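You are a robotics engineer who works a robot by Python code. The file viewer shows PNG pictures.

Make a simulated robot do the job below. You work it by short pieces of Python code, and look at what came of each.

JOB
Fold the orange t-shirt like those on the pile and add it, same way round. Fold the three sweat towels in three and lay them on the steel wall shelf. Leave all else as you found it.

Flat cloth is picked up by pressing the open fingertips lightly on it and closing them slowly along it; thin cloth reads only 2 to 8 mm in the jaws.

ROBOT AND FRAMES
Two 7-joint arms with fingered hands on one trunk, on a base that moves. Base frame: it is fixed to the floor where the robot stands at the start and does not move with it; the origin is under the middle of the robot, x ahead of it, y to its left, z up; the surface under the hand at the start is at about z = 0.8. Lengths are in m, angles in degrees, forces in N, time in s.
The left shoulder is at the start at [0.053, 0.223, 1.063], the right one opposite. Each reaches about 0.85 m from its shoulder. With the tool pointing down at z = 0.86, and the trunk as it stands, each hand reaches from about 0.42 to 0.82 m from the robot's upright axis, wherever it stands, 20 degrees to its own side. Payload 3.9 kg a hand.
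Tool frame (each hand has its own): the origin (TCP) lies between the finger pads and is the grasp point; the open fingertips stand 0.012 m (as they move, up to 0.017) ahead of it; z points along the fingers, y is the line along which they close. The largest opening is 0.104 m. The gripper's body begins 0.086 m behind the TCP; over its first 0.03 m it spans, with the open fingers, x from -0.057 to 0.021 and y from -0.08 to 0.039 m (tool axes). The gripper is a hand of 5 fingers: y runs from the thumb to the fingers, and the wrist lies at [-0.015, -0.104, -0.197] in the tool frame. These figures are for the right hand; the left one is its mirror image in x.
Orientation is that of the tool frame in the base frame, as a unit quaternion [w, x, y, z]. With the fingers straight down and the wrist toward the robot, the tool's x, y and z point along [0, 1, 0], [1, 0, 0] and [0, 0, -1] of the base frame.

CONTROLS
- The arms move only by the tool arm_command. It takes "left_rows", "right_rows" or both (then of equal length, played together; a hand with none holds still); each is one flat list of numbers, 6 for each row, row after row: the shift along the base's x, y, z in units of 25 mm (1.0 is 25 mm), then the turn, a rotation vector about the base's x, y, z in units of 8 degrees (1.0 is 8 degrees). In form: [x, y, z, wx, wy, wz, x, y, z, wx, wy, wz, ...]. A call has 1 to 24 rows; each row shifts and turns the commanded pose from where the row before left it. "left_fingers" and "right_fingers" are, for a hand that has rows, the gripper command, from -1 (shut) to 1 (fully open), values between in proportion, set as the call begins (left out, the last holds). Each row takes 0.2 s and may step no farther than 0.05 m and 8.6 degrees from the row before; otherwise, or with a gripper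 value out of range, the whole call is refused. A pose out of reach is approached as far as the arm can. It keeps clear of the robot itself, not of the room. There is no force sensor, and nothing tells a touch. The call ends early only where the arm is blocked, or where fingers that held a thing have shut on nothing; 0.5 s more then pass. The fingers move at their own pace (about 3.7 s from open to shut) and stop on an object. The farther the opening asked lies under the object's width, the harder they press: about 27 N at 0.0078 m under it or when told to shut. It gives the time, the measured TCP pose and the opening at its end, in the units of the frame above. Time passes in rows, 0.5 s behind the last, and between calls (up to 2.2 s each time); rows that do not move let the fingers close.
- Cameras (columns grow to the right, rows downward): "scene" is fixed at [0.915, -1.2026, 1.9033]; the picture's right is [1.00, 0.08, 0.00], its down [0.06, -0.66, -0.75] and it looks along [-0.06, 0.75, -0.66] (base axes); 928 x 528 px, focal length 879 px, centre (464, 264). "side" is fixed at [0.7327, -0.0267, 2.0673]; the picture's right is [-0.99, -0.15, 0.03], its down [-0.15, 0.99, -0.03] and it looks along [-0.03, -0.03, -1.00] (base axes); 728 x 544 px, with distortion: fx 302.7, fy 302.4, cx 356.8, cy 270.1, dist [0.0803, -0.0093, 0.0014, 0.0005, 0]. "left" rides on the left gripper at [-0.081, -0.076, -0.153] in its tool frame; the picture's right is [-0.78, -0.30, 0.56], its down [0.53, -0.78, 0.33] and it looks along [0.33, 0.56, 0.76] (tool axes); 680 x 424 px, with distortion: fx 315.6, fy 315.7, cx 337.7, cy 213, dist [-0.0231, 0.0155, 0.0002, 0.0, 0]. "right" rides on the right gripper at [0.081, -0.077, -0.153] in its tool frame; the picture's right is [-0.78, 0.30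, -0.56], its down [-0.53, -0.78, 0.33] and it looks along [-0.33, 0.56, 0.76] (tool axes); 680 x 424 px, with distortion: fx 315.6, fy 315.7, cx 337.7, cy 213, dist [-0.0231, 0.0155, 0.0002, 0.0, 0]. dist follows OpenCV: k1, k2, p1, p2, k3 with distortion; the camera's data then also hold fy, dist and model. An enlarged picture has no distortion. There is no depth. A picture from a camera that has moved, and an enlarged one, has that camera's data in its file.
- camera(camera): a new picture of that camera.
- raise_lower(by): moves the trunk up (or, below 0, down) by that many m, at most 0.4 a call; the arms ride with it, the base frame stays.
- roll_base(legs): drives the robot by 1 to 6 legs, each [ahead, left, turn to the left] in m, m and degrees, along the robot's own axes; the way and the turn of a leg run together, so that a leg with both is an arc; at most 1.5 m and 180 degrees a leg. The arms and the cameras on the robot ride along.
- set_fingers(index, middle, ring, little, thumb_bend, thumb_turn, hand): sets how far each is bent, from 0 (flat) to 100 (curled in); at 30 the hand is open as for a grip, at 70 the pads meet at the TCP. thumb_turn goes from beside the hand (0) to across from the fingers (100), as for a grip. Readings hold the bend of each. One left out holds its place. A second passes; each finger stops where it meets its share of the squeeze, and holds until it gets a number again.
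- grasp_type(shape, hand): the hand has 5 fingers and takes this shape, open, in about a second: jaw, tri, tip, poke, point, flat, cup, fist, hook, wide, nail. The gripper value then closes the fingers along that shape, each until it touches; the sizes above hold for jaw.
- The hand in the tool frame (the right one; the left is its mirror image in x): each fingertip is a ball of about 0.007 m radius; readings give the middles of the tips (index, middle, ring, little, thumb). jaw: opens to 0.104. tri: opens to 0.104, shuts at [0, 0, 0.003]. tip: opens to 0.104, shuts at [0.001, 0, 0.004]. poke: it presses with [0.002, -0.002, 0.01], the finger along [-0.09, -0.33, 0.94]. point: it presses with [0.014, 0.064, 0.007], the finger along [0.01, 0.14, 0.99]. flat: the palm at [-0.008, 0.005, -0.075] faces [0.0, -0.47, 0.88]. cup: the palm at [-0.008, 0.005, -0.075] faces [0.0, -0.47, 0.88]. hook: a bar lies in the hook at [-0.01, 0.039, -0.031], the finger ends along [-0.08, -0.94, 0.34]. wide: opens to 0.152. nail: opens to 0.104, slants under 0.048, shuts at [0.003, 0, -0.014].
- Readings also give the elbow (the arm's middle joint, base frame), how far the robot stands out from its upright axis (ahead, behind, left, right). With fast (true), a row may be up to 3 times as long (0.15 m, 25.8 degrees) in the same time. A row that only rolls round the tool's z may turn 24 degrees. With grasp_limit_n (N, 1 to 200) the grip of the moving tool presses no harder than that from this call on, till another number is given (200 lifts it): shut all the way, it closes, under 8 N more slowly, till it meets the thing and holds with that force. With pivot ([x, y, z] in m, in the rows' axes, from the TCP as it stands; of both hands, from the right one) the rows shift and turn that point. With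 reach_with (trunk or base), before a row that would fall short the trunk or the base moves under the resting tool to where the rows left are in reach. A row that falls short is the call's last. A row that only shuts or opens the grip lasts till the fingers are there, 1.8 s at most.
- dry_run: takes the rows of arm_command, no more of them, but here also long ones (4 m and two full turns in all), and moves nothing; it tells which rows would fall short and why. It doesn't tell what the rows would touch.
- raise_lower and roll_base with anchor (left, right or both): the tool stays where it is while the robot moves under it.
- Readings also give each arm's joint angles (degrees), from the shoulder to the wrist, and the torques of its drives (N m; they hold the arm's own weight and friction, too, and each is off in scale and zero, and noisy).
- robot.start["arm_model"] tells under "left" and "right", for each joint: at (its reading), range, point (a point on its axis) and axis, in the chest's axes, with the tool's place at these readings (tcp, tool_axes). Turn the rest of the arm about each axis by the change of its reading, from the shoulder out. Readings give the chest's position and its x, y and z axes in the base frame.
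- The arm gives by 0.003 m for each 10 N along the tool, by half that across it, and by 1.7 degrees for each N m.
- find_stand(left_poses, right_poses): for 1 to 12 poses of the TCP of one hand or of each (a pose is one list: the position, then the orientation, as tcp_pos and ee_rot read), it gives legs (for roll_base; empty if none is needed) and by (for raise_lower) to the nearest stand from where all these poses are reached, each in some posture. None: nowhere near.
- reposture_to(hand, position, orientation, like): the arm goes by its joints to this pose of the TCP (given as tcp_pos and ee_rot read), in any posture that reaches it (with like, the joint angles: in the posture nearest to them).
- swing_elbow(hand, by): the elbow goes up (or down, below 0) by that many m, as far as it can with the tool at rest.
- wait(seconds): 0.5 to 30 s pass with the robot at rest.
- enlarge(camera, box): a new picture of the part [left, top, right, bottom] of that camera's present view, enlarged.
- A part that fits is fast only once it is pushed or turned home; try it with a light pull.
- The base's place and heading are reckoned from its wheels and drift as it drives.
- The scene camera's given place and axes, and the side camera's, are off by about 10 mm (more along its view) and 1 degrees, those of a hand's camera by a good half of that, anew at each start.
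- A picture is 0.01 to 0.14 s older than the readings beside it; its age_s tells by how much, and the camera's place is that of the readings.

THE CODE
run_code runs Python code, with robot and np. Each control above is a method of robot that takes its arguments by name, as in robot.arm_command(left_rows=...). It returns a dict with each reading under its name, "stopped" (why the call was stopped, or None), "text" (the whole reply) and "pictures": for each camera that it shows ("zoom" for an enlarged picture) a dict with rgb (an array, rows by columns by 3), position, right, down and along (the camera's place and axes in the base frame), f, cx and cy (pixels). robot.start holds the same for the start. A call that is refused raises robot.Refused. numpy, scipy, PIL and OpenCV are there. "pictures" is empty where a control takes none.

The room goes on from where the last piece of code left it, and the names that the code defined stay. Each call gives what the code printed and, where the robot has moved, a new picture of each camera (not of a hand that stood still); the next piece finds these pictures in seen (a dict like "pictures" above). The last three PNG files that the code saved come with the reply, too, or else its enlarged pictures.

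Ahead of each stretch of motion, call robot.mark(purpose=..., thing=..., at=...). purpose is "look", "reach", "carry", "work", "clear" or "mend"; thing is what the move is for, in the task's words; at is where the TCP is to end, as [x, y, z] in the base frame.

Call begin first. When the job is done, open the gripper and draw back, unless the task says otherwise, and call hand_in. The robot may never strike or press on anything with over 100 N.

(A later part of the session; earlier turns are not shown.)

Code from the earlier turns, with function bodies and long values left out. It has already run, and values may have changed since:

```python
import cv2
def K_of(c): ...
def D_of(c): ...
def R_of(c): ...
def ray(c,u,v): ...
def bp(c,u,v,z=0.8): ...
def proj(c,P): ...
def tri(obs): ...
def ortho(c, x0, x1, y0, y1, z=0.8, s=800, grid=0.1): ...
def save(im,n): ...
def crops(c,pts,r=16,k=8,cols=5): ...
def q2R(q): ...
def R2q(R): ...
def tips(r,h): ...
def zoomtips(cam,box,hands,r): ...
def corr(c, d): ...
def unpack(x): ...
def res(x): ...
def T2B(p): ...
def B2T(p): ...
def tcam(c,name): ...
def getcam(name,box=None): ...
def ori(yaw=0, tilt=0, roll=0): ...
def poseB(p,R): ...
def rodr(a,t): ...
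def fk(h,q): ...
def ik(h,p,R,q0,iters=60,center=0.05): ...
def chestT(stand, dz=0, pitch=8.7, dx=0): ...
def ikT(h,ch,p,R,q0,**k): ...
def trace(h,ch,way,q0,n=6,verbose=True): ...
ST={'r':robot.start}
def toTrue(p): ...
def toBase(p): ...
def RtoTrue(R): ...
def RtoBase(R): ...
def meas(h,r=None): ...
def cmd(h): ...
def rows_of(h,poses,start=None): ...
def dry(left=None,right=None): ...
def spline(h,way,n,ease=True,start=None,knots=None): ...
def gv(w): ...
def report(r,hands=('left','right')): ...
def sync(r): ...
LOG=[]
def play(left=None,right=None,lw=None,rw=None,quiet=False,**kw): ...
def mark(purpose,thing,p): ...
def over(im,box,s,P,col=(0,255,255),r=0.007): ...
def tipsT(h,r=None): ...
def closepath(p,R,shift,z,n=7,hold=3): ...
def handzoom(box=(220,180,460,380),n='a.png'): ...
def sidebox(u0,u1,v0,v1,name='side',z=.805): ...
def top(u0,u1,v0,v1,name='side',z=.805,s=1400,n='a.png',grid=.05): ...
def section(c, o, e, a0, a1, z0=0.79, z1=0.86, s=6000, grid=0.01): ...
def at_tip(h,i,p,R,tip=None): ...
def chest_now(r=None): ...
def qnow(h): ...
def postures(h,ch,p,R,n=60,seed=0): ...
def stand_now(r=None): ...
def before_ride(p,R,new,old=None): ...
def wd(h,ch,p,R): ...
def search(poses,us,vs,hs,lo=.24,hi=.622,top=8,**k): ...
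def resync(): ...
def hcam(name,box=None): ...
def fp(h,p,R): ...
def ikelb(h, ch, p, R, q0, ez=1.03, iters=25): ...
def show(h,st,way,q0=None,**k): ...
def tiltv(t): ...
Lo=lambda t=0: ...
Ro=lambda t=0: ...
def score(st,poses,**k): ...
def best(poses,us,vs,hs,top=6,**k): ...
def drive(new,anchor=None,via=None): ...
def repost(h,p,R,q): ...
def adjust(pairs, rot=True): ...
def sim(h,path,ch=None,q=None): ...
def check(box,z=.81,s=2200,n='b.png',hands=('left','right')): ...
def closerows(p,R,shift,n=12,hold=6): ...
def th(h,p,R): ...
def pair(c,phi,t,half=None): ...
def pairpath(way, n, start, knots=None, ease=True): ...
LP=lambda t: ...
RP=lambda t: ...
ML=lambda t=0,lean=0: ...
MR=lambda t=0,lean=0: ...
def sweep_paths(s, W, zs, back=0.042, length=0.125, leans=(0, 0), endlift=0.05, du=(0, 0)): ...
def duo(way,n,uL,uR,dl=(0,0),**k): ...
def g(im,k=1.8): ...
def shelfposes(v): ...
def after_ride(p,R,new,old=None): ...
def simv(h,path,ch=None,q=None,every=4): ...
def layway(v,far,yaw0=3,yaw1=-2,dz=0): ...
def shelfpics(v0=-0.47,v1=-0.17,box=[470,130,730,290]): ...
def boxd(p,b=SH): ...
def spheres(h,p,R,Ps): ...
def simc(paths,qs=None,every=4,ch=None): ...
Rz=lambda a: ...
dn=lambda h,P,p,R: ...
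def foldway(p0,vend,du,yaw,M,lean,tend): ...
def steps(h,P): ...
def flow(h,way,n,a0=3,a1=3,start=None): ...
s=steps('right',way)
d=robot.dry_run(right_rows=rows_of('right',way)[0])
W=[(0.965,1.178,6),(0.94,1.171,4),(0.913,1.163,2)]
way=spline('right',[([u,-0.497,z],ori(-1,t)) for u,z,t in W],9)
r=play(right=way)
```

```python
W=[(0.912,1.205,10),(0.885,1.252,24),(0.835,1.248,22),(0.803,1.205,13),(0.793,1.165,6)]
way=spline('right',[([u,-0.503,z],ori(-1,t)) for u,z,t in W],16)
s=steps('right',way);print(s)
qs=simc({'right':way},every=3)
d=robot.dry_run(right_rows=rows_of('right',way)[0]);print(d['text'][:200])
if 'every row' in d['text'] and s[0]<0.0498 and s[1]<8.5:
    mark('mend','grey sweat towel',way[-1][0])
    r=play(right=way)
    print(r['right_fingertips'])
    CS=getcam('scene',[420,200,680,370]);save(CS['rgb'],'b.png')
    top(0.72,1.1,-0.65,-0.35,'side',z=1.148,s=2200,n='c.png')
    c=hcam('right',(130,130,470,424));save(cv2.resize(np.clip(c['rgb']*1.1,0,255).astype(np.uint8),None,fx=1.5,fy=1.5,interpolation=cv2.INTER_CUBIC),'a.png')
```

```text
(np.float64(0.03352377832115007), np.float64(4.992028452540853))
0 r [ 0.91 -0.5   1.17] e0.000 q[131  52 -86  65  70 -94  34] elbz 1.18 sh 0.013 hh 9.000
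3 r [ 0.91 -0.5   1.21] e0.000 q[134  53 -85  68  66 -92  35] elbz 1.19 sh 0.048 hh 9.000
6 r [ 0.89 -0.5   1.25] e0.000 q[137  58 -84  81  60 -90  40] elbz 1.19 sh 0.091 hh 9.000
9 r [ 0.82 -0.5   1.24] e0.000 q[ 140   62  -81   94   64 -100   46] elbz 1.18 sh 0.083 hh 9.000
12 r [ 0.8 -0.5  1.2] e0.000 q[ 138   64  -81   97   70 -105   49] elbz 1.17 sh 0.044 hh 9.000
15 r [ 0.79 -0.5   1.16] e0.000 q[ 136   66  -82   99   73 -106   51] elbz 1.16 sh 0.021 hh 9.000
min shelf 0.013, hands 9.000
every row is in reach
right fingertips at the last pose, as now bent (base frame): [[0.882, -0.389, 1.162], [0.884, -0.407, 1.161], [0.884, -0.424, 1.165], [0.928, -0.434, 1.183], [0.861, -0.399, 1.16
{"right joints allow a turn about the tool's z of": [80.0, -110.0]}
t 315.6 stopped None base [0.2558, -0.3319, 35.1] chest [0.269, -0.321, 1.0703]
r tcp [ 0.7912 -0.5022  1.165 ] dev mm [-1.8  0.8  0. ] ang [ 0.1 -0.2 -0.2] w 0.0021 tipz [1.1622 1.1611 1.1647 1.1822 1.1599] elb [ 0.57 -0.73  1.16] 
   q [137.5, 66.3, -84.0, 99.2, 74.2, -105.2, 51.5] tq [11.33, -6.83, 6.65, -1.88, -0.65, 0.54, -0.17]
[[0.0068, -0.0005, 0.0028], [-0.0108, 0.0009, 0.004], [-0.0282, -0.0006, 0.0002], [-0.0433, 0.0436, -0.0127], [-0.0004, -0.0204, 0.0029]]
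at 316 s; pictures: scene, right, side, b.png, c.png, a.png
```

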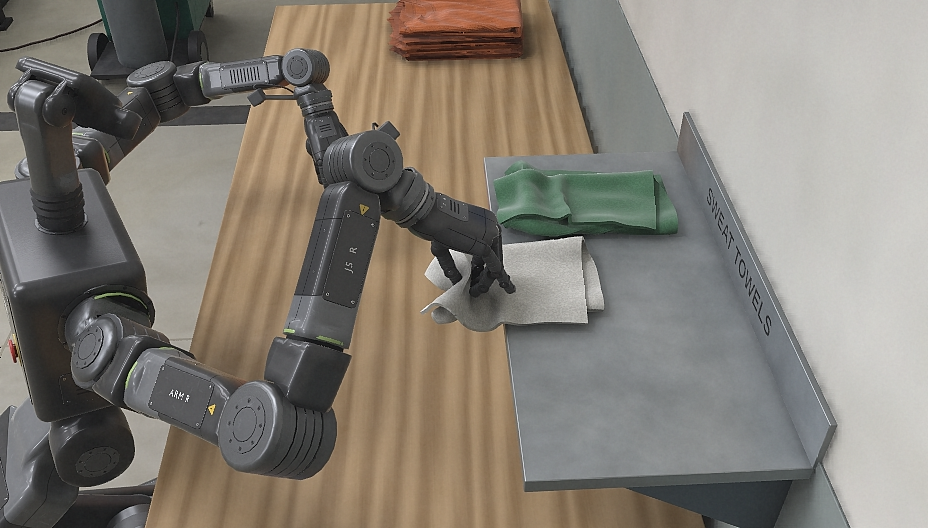

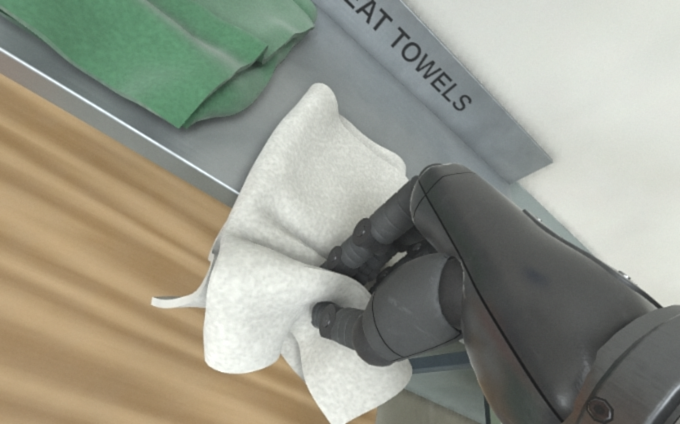

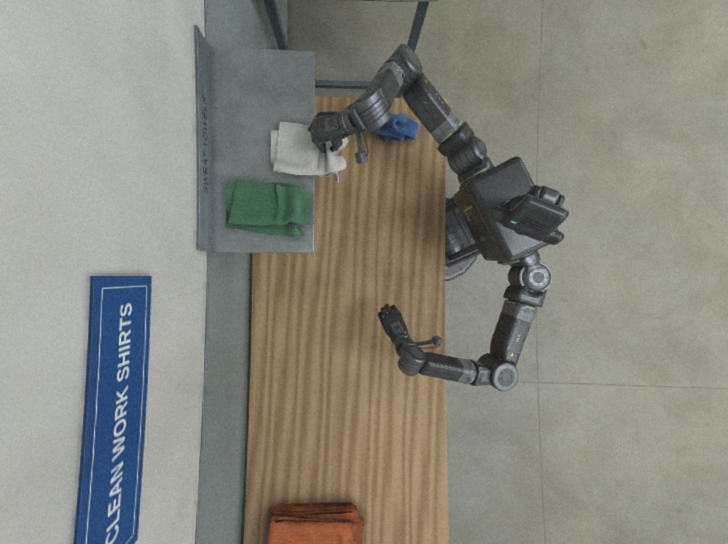

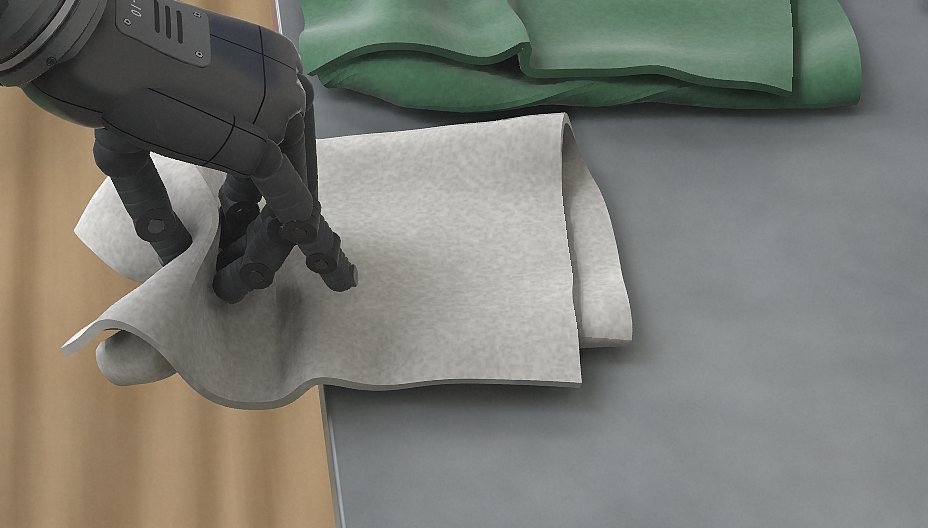

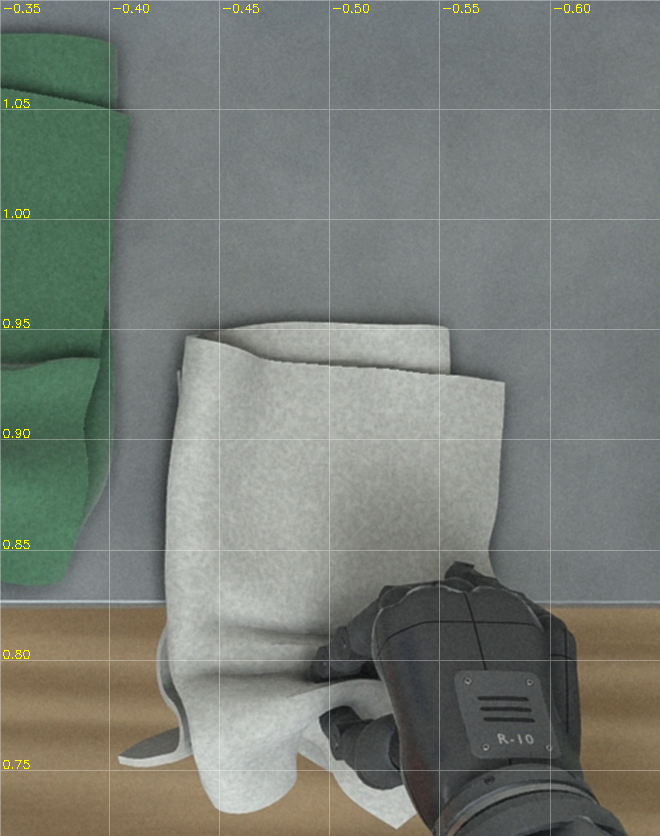

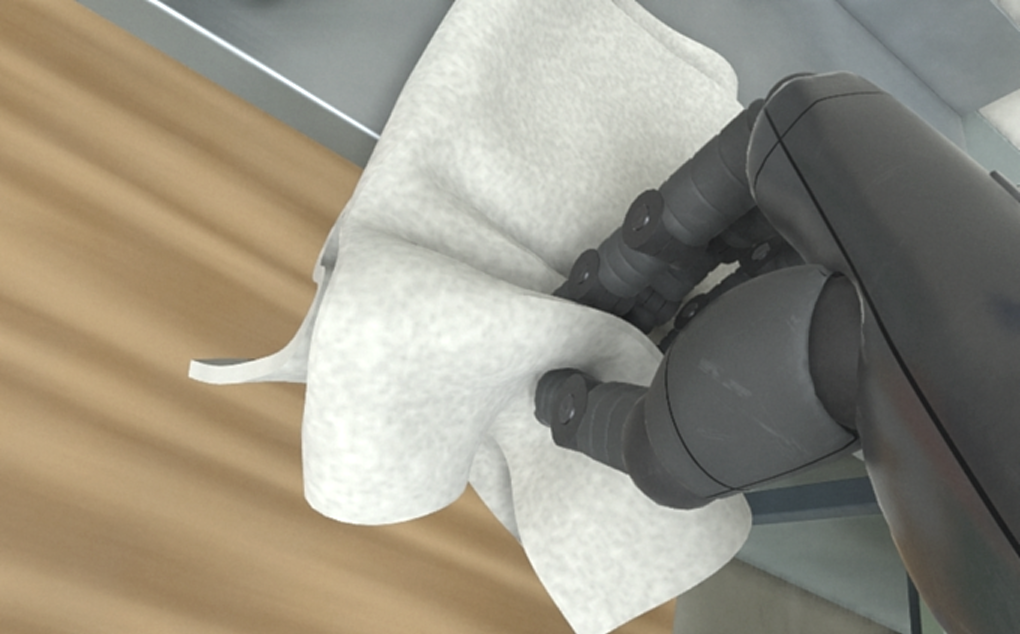

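```python
mark('mend','grey sweat towel',[0.793,-0.503,1.153])
r=robot.set_fingers(ring=34,hand='right');ST['r']=r;LOG.append(r['text'])
print(r['right_fingertips'],r['right_bend'],r['right_gripper_width'])
way=spline('right',[([0.793,-0.503,1.1515],ori(-1,0))],4)
qs=simc({'right':way},every=3)
d=robot.dry_run(right_rows=rows_of('right',way)[0]);print(d['text'][:300])
if 'every row' in d['text']:
    r=play(right=way)
    print(r['right_fingertips'],tipsT('right').round(3))
CS=getcam('scene',[420,220,620,350]);save(CS['rgb'],'b.png')
```

```text
[[0.0068, -0.0005, 0.0028], [-0.0108, 0.0009, 0.004], [-0.0274, 0.0107, 0.002], [-0.0433, 0.0436, -0.0127], [-0.0004, -0.0204, 0.0029]] [71.0, 71.0, 66.0, 44.0, 60.0, 100.0] 0.0075
0 r [ 0.79 -0.5   1.16] e0.000 q[ 137   66  -84   98   75 -106   51] elbz 1.16 sh 0.019 hh 9.000
3 r [ 0.79 -0.5   1.15] e0.000 q[ 136   65  -85   95   78 -107   50] elbz 1.16 sh 0.012 hh 9.000
min shelf 0.012, hands 9.000
every row is in reach
right fingertips at the last pose, as now bent (base frame): [[0.88, -0.389, 1.149], [0.884, -0.407, 1.148], [0.894, -0.422, 1.149], [0.929, -0.434, 1.165], [0.86, -0.399, 1.149]]
{"right joints allow a turn about the tool's z of": [80.0, -110.0]}
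t 318.3 stopped None base [0.2558, -0.3319, 35.1] chest [0.2686, -0.321, 1.0704]
r tcp [ 0.7909 -0.5022  1.1525] dev mm [-2.1  0.8  1. ] ang [-0.  -0.2 -0.2] w 0.0073 tipz [1.1497 1.1485 1.1485 1.1653 1.1495] elb [ 0.57 -0.72  1.16] 
   q [136.0, 65.0, -84.2, 95.3, 77.4, -107.1, 50.4] tq [11.03, -5.69, 6.22, -1.98, -0.73, 0.67, -0.22]
[[0.0068, -0.0005, 0.0028], [-0.0103, -0.0004, 0.004], [-0.0261, 0.0205, 0.0041], [-0.0433, 0.0436, -0.0127], [-0.0004, -0.0204, 0.0029]] [[ 0.791 -0.495  1.15 ]
 [ 0.79  -0.513  1.149]
 [ 0.811 -0.529  1.148]
 [ 0.834 -0.546  1.165]
 [ 0.771 -0.502  1.15 ]]
at 318 s; pictures: scene, right, side, b.png
```

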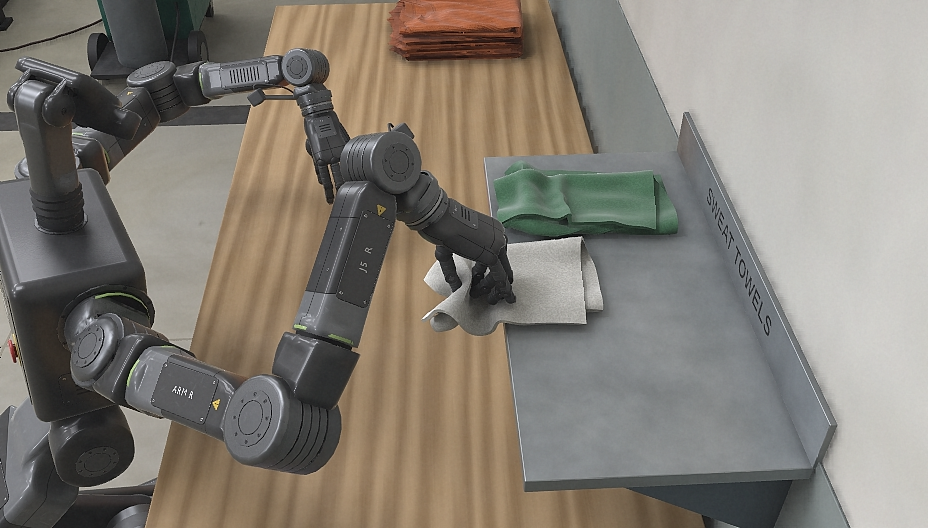

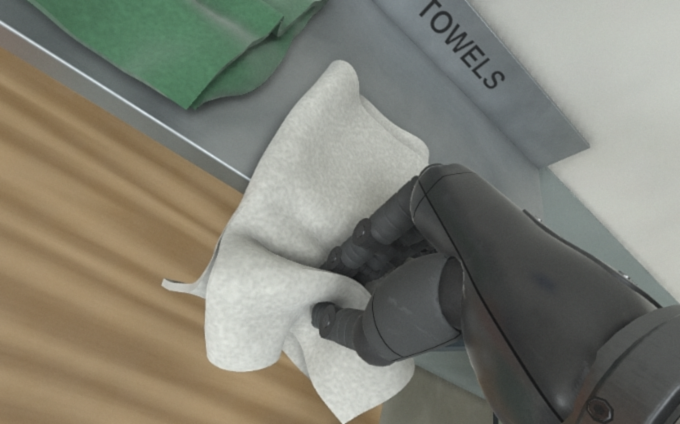

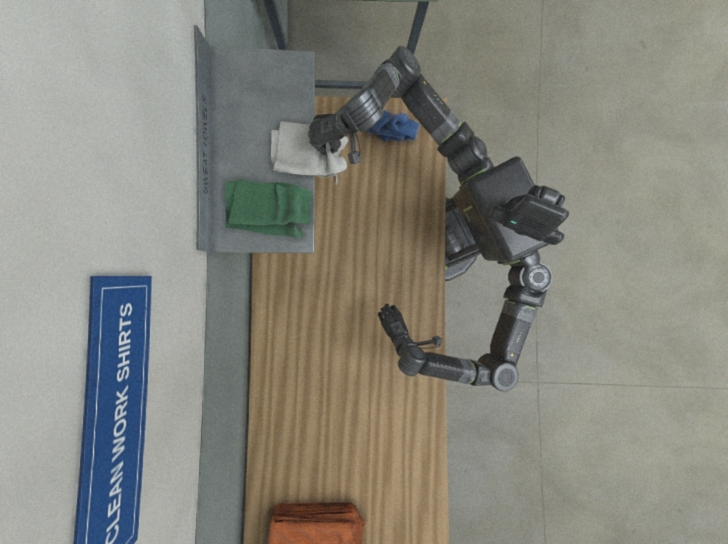

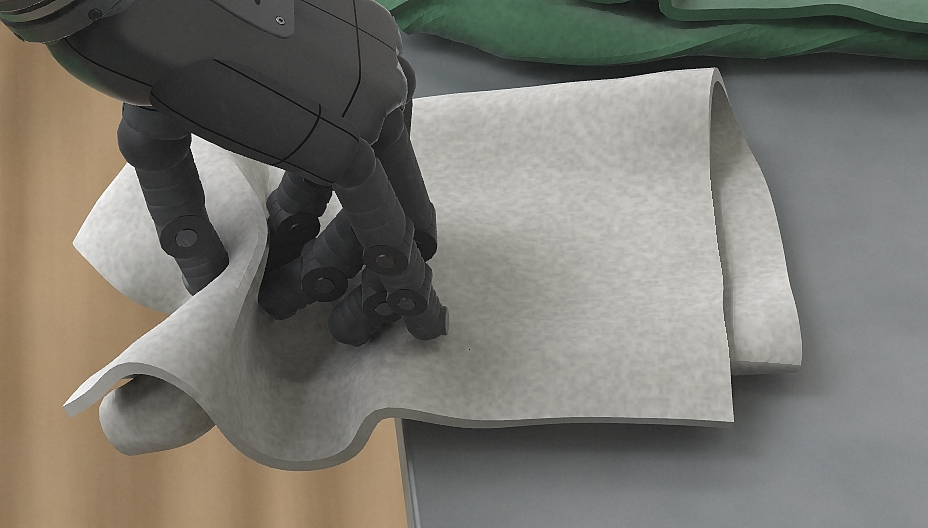

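```python
mark('mend','grey sweat towel',[0.793,-0.503,1.166])
r=play(right=spline('right',[([0.793,-0.503,1.166],ori(-1,3))],3))
print(r['right_fingertips'],r['right_bend'])
r=robot.set_fingers(ring=34,hand='right');ST['r']=r;LOG.append(r['text'])
print(r['text'][:900])
print(r['right_fingertips'],r['right_bend'],r['right_gripper_width'])
```

```text
{"right joints allow a turn about the tool's z of": [80.0, -110.0]}
t 319.7 stopped None base [0.2559, -0.3319, 35.1] chest [0.269, -0.321, 1.0703]
r tcp [ 0.7911 -0.5025  1.1664] dev mm [-1.9  0.5  0.4] ang [-0.2 -0.2  0.2] w 0.0073 tipz [1.1636 1.1624 1.1646 1.1817 1.1624] elb [ 0.57 -0.72  1.16] 
   q [137.1, 64.8, -83.3, 96.0, 75.7, -107.0, 49.8] tq [11.51, -4.92, 6.34, -1.88, -0.65, 0.5, -0.22]
[[0.0068, -0.0005, 0.0028], [-0.0103, -0.0004, 0.004], [-0.0261, 0.033, 0.0038], [-0.0433, 0.0436, -0.0127], [-0.0004, -0.0204, 0.0029]] [71.0, 71.0, 49.0, 44.0, 61.0, 100.0]
time_s: 321.1
left_tcp_pos: [0.5687, 0.097, 0.9302]
left_ee_rot: [0.001, 0.966, 0.257, 0.003]
left_gripper_width: 0.0478
left_shape: jaw
left_bend: [51.0, 50.0, 51.0, 51.0, 52.0, 100.0]
left_fingertips: [[-0.0065, 0.0322, 0.0038], [0.0113, 0.0318, 0.0046], [0.0261, 0.0329, 0.0018], [0.0418, 0.0347, -0.0117], [-0.0003, -0.0332, 0.0028]]
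left_joint angles: [95.3, 47.4, -73.8, 89.3, 117.1, -80.9, -53.0]
left_joint torques: [13.79, 0.37, 10.32, 0.91, 0.58, 0.45, 0.06]
left_elbow: [0.232, 0.206, 1.057]
right_tcp_pos: [0.8813, -0.3961, 1.1664]
right_ee_rot: [0.02, 0.662, 0.749, 0.02]
right_gripper_width: 0.0073
right_shape: fingers
right_bend: [71.0, 71.0, 40.0, 44.0, 61.0, 100.0]
right_fingertips: [[0.0068, -0.0005, 0.0028], [-0.0103, -0.0004, 0.004], [-0.0262, 0.046, 0.0018], [-0.0433, 0.0436, -0.0127], [-0.0004, -0.0204, 0.0029]]
right_joint angles: [137.1, 64.8, -83.3, 96.0, 75.7, -107.0, 
[[0.0068, -0.0005, 0.0028], [-0.0103, -0.0004, 0.004], [-0.0262, 0.046, 0.0018], [-0.0433, 0.0436, -0.0127], [-0.0004, -0.0204, 0.0029]] [71.0, 71.0, 40.0, 44.0, 61.0, 100.0] 0.0073
at 321 s; pictures: scene, right, side
```

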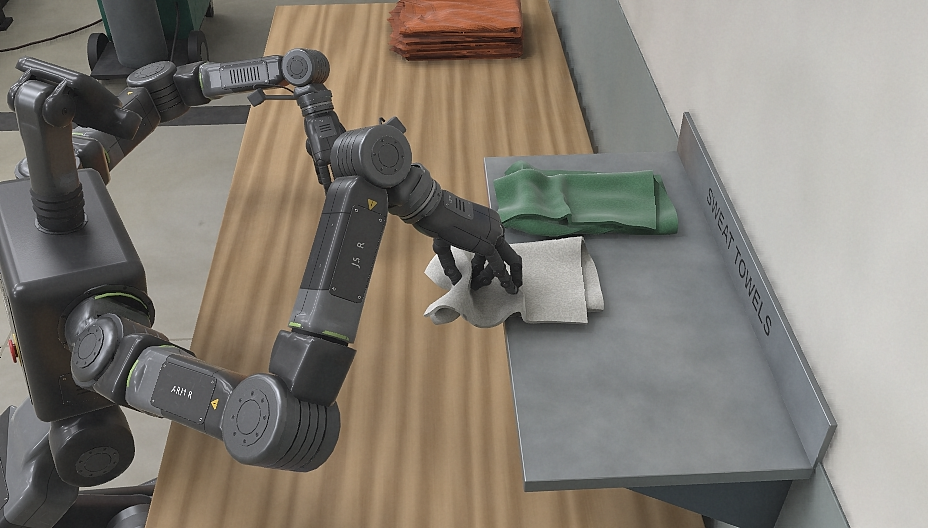

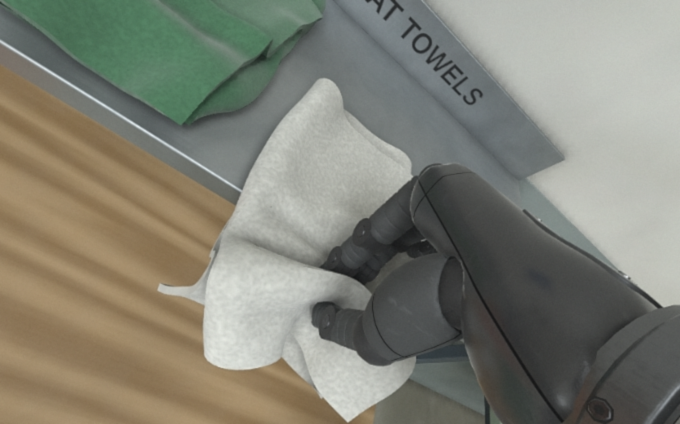

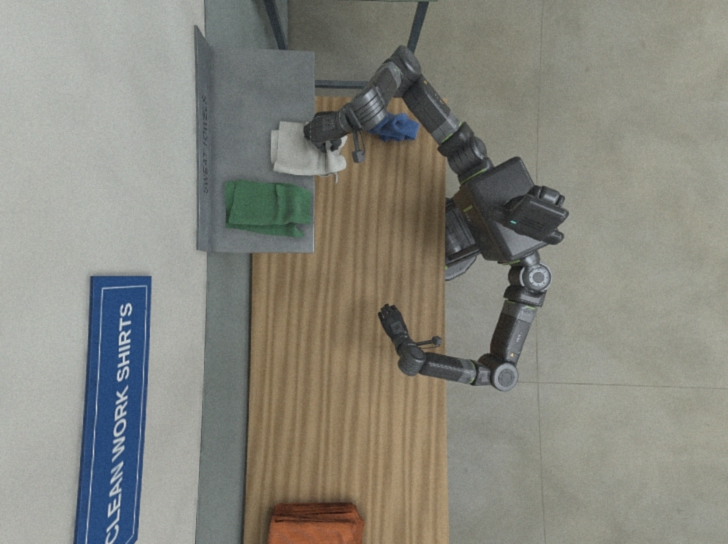

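```python
CS=getcam('scene',[420,220,620,350]);save(CS['rgb'],'b.png')
rr=robot.camera(camera='right');print(rr.get('right_fingertips'),rr.get('right_bend'))
```

```text
None None
at 321 s; pictures: b.png
```

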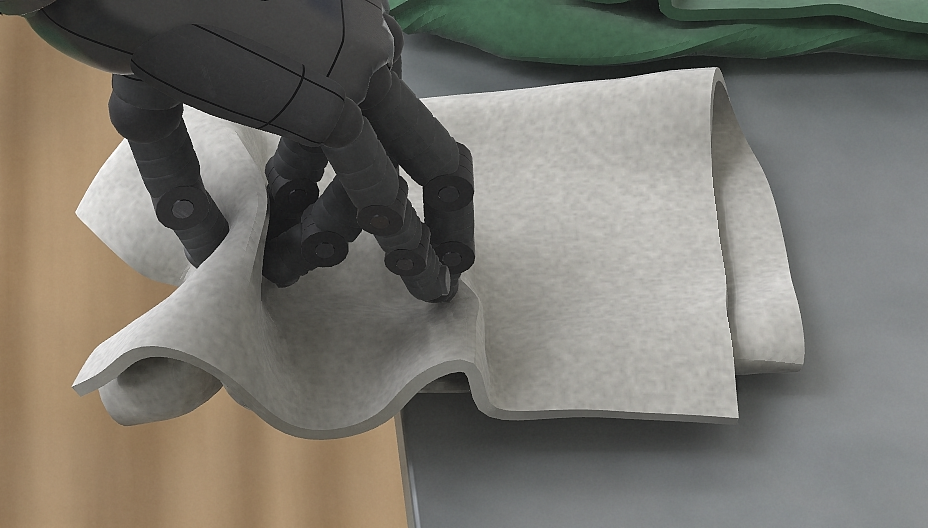

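```python
way=spline('right',[([0.791,-0.503,1.1525],ori(-1,0))],3)
way+=spline('right',[([0.815,-0.503,1.153],ori(-1,-2)),([0.843,-0.503,1.1545],ori(-1,-2))],7,start=way[-1])
qs=simc({'right':way},every=3)
d=robot.dry_run(right_rows=rows_of('right',way)[0]);print(d['text'][:300])
if 'every row' in d['text']:
    mark('mend','grey sweat towel',way[-1][0])
    r=play(right=way)
    print(r['right_fingertips'],tipsT('right').round(3))
CS=getcam('scene',[440,220,680,360]);save(CS['rgb'],'b.png')
top(0.72,1.1,-0.65,-0.35,'side',z=1.148,s=2200,n='c.png')
```

```text
0 r [ 0.79 -0.5   1.16] e0.000 q[ 137   64  -84   95   76 -107   50] elbz 1.16 sh 0.019 hh 9.000
3 r [ 0.79 -0.5   1.15] e0.000 q[ 136   64  -84   94   78 -107   50] elbz 1.16 sh 0.011 hh 9.000
6 r [ 0.82 -0.5   1.15] e0.000 q[ 135   62  -85   87   77 -105   46] elbz 1.17 sh -0.003 hh 9.000
9 r [ 0.84 -0.5   1.15] e0.000 q[ 134   59  -86   81   76 -103   43] elbz 1.17 sh -0.004 hh 9.000
min shelf -0.004, hands 9.000
every row is in reach
right fingertips at the last pose, as now bent (base frame): [[0.93, -0.383, 1.152], [0.932, -0.4, 1.151], [0.981, -0.411, 1.151], [0.979, -0.427, 1.166], [0.91, -0.392, 1.152]]
{"right joints allow a turn about the tool's z of": [80.0, -100.0]}
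t 323.6 stopped None base [0.2558, -0.3319, 35.1] chest [0.2667, -0.3209, 1.0711]
r tcp [ 0.8382 -0.5017  1.1608] dev mm [-4.8  1.3  6.3] ang [ 0.  -0.3 -0.3] w 0.007 tipz [1.1583 1.1564 1.1585 1.1722 1.1583] elb [ 0.59 -0.7   1.18] 
   q [134.8, 59.5, -86.3, 81.1, 75.8, -103.3, 42.9] tq [7.67, -4.35, 2.85, -2.29, -0.45, 0.32, -0.28]
[[0.0062, -0.0008, 0.0025], [-0.0109, -0.001, 0.0044], [-0.0271, 0.0515, 0.0008], [-0.0433, 0.0436, -0.0127], [0.0012, -0.0223, 0.0032]] [[ 0.837 -0.495  1.158]
 [ 0.837 -0.513  1.156]
 [ 0.889 -0.53   1.158]
 [ 0.881 -0.546  1.172]
 [ 0.816 -0.5    1.158]]
at 324 s; pictures: scene, right, side, b.png, c.png
```

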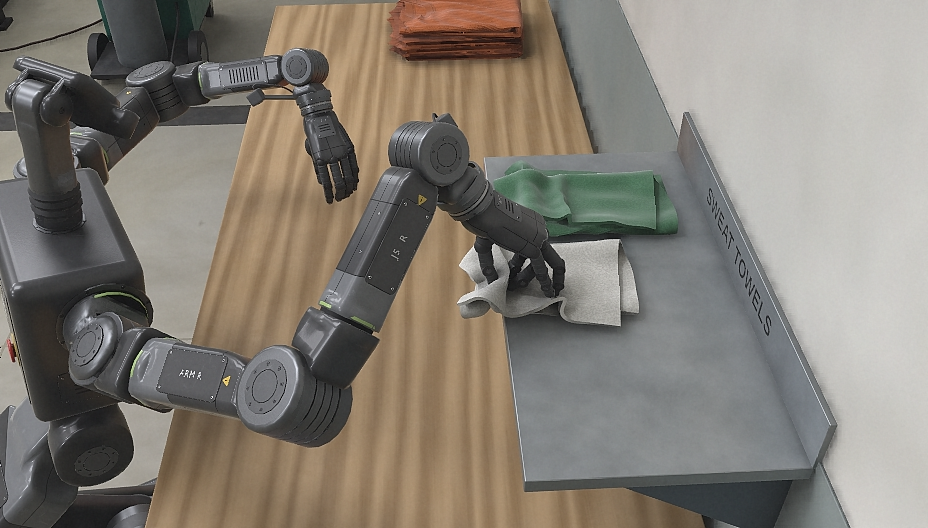

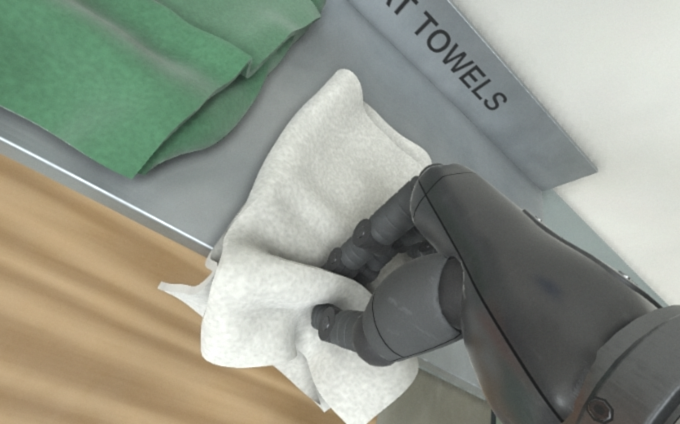

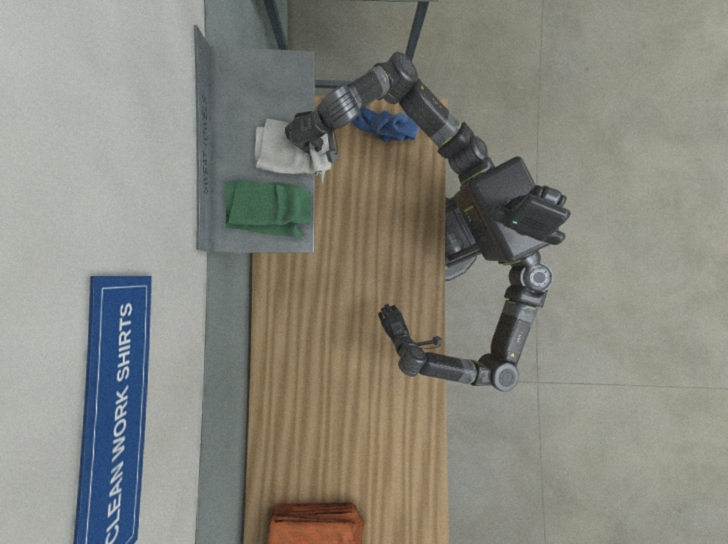

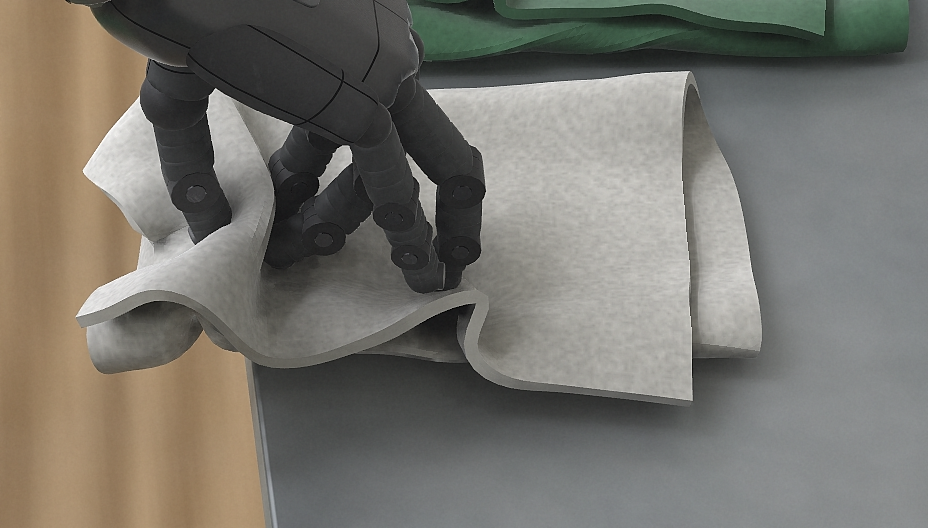

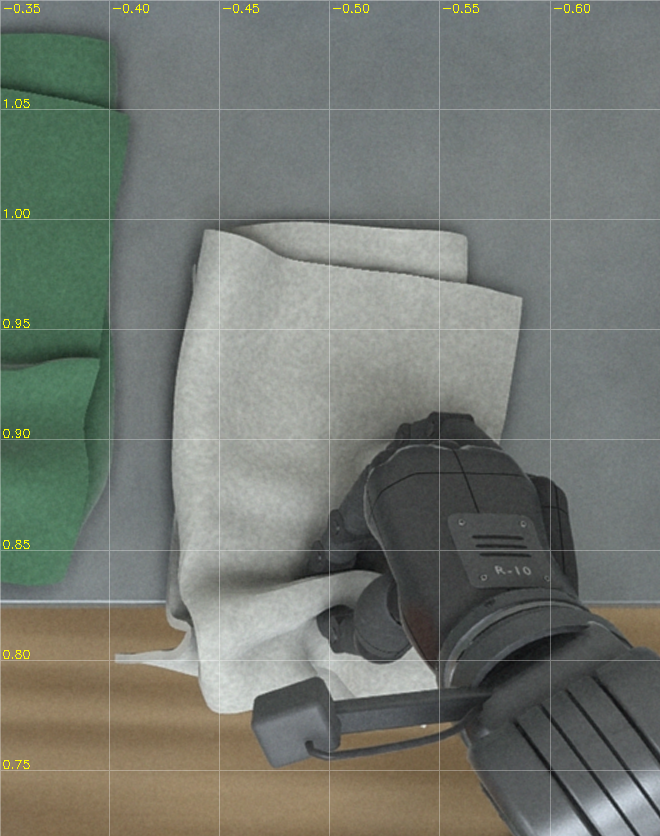

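```python
mark('work','grey sweat towel',[0.843,-0.503,1.158])
r=robot.set_fingers(thumb_bend=15,hand='right');ST['r']=r;LOG.append(r['text'])
print(r['right_fingertips'],r['right_bend'])
r=robot.wait(seconds=1.5);ST['r']=r
print(r['right_fingertips'],r['right_bend'])
CS=getcam('scene',[440,220,680,360]);save(CS['rgb'],'b.png')
c=hcam('right',(130,130,470,424));save(cv2.resize(np.clip(c['rgb']*1.1,0,255).astype(np.uint8),None,fx=1.5,fy=1.5,interpolation=cv2.INTER_CUBIC),'a.png')
```

```text
[[0.0064, -0.0056, 0.0009], [-0.0106, -0.0027, 0.0014], [-0.0271, 0.0515, 0.0008], [-0.0433, 0.0436, -0.0127], [-0.0061, -0.0557, 0.0021]] [73.0, 73.0, 37.0, 44.0, 34.0, 100.0]
[[0.0064, -0.0056, 0.0009], [-0.0106, -0.0027, 0.0014], [-0.0271, 0.0515, 0.0008], [-0.0433, 0.0436, -0.0127], [-0.0076, -0.0698, -0.004]] [73.0, 73.0, 37.0, 44.0, 15.0, 100.0]
at 328 s; pictures: scene, right, side, b.png, a.png
```

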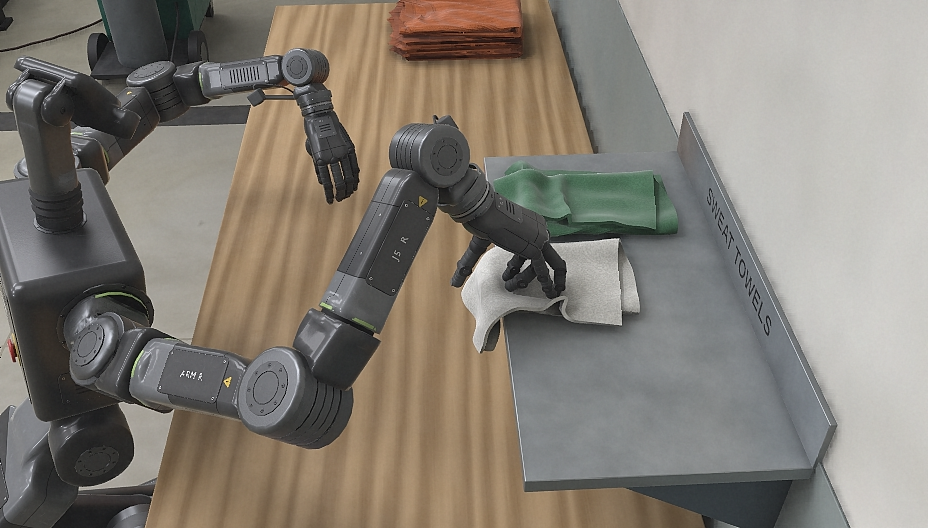

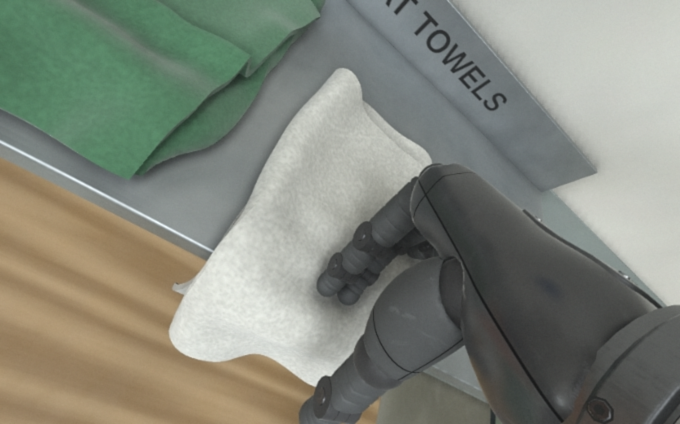

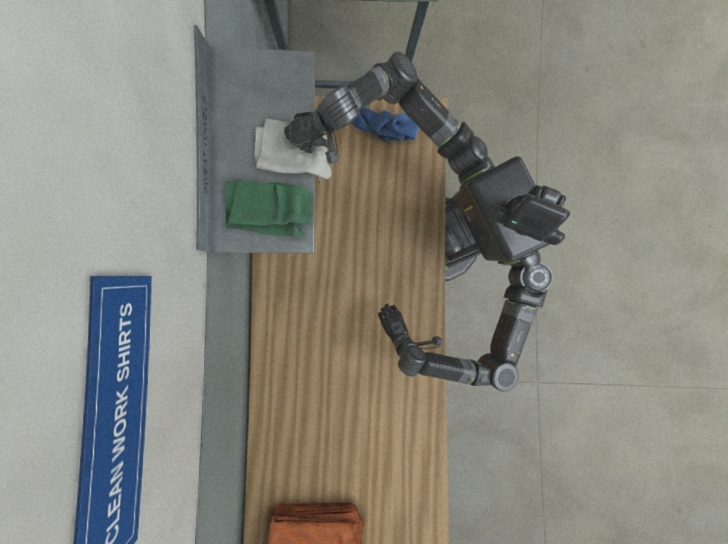

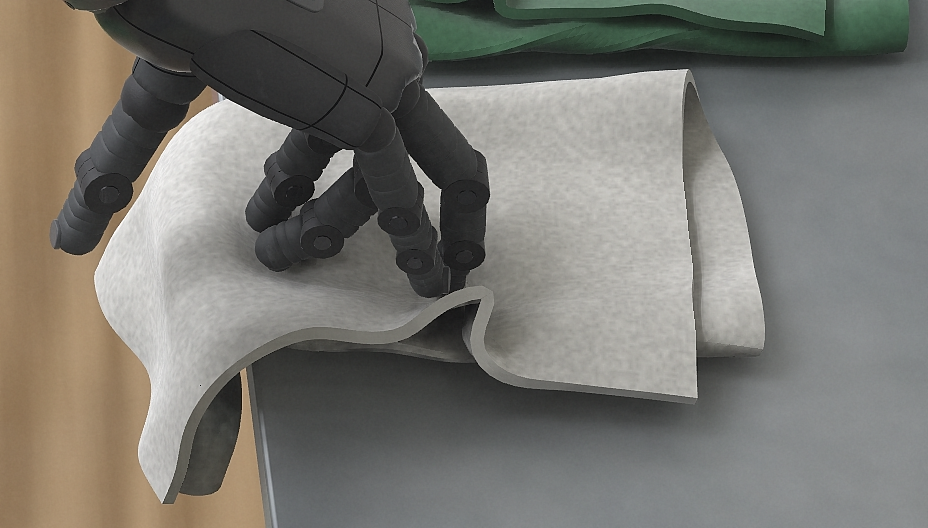

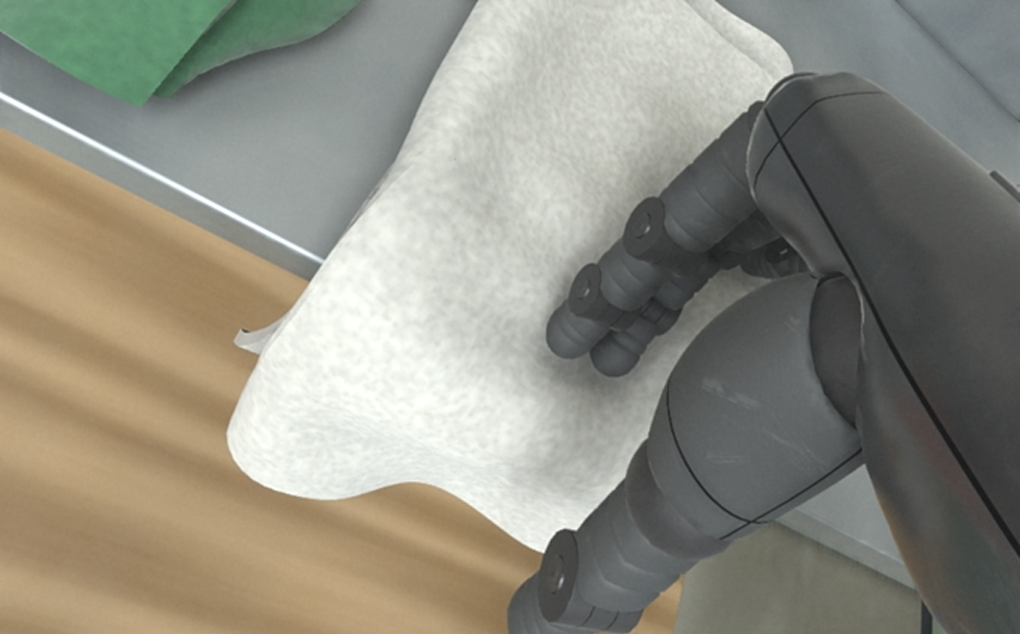

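```python
way=spline('right',[([0.852,-0.503,1.1545],ori(-1,1.5)),([0.945,-0.503,1.1545],ori(0,1.5))],12)
qs=simc({'right':way},every=30)
mark('carry','grey sweat towel',way[-1][0])
r=play(right=way)
print(r['right_fingertips'],tipsT('right').round(3))
shelfpics(-0.65,-0.35,[480,200,760,370])
```

```text
0 r [ 0.84 -0.5   1.15] e0.000 q[ 134   60  -87   82   75 -102   43] elbz 1.17 sh -0.004 hh 9.000
11 r [ 0.94 -0.5   1.15] e0.000 q[129  49 -87  54  71 -90  28] elbz 1.18 sh -0.004 hh 9.000
min shelf -0.004, hands 9.000
{"right joints allow a turn about the tool's z of": [60.0, -50.0]}
t 330.7 stopped None base [0.2558, -0.3319, 35.1] chest [0.2681, -0.3207, 1.0706]
r tcp [ 0.9414 -0.5014  1.1578] dev mm [-3.6  1.6  3.3] ang [-0.4 -0.2 -0.1] w 0.0489 tipz [1.1574 1.1557 1.1587 1.172  1.1584] elb [ 0.61 -0.64  1.19] 
   q [130.4, 49.1, -88.4, 55.4, 71.9, -89.8, 28.3] tq [12.0, -3.32, 4.13, -0.48, -0.26, 0.47, -0.26]
[[0.0044, -0.0078, 0.0001], [-0.0094, -0.0044, 0.002], [-0.0271, 0.0515, 0.0008], [-0.0433, 0.0436, -0.0127], [-0.0094, -0.0688, -0.0026]] [[ 0.934 -0.497  1.157]
 [ 0.937 -0.511  1.156]
 [ 0.993 -0.529  1.159]
 [ 0.985 -0.545  1.172]
 [ 0.873 -0.511  1.158]]
at 331 s; pictures: scene, right, side, b.png, c.png, a.png
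```

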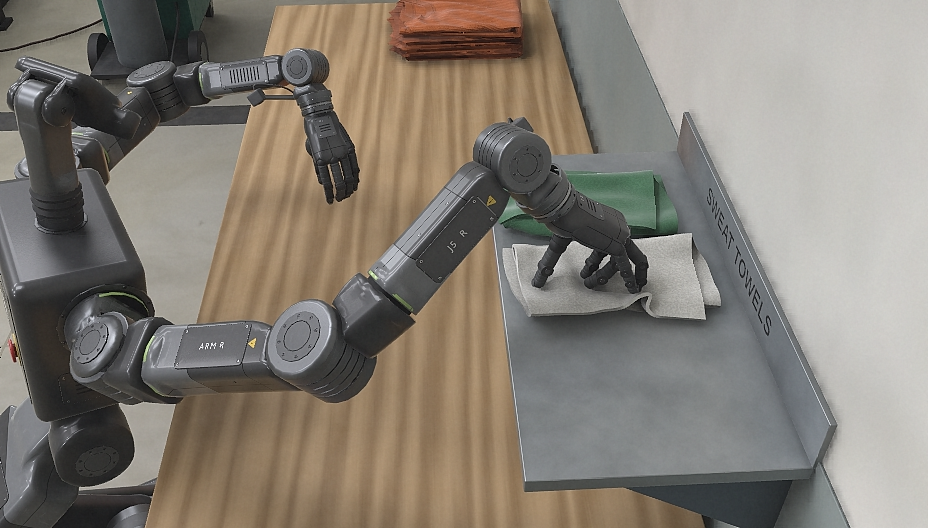

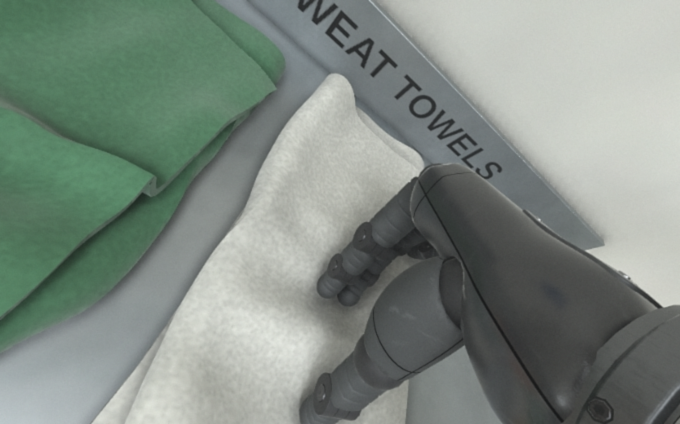

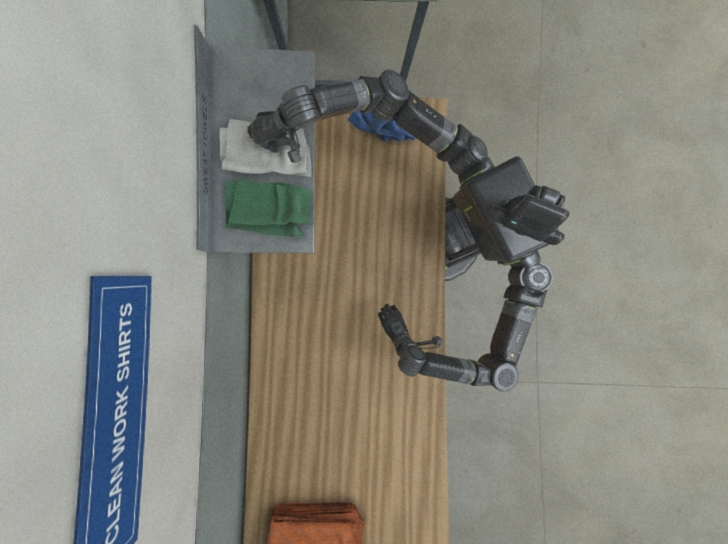

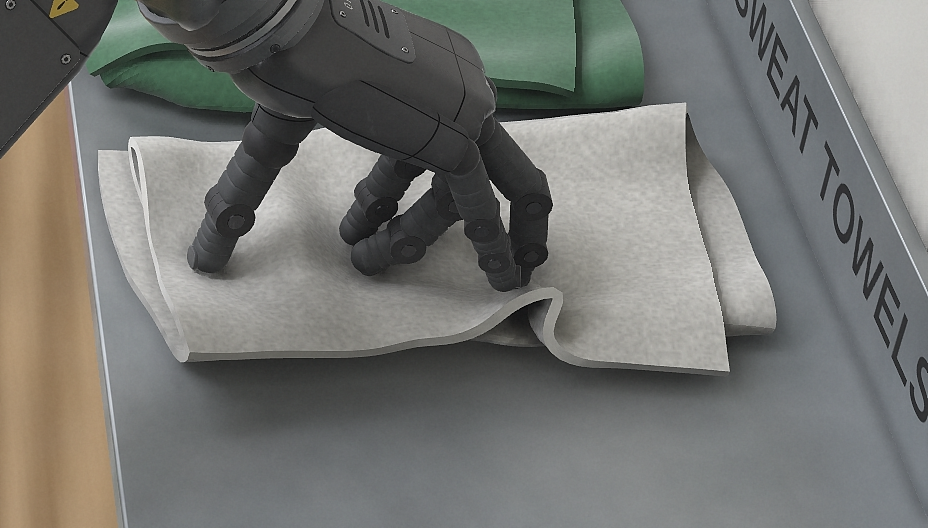

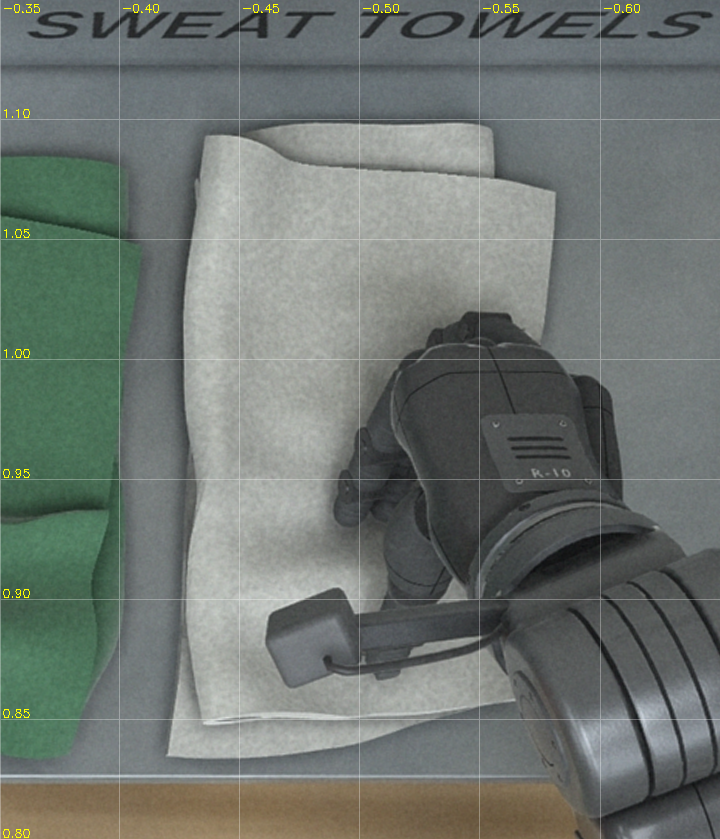

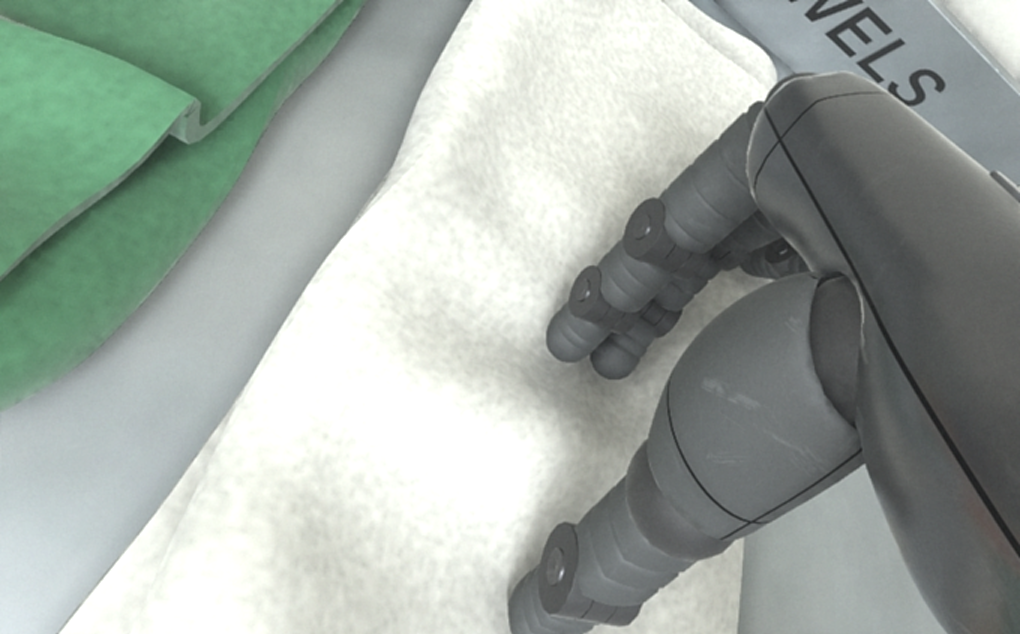

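```python
way=spline('right',[([0.954,-0.503,1.1545],ori(0,1.5))],2)
way+=spline('right',[([0.952,-0.503,1.175],ori(0,2)),([0.955,-0.51,1.205],ori(0,10))],4,start=way[-1])
mark('clear','grey sweat towel',way[-1][0])
r=play(right=way)
shelfpics(-0.65,-0.2,[470,140,760,350])
```

```text
{"right joints allow a turn about the tool's z of": [60.0, -50.0]}
t 333.1 stopped None base [0.2558, -0.3319, 35.1] chest [0.2694, -0.3208, 1.0706]
r tcp [ 0.9532 -0.5102  1.2053] dev mm [-1.8 -0.2  0.3] ang [-0.   0.1 -0.2] w 0.0499 tipz [1.2024 1.2016 1.2144 1.2253 1.1975] elb [ 0.6  -0.64  1.2 ] 
   q [133.5, 48.7, -86.6, 54.6, 67.6, -86.4, 26.9] tq [15.08, -5.09, 5.88, -0.25, -0.44, 1.0, -0.18]
at 333 s; pictures: scene, right, side, b.png, c.png, a.png
```

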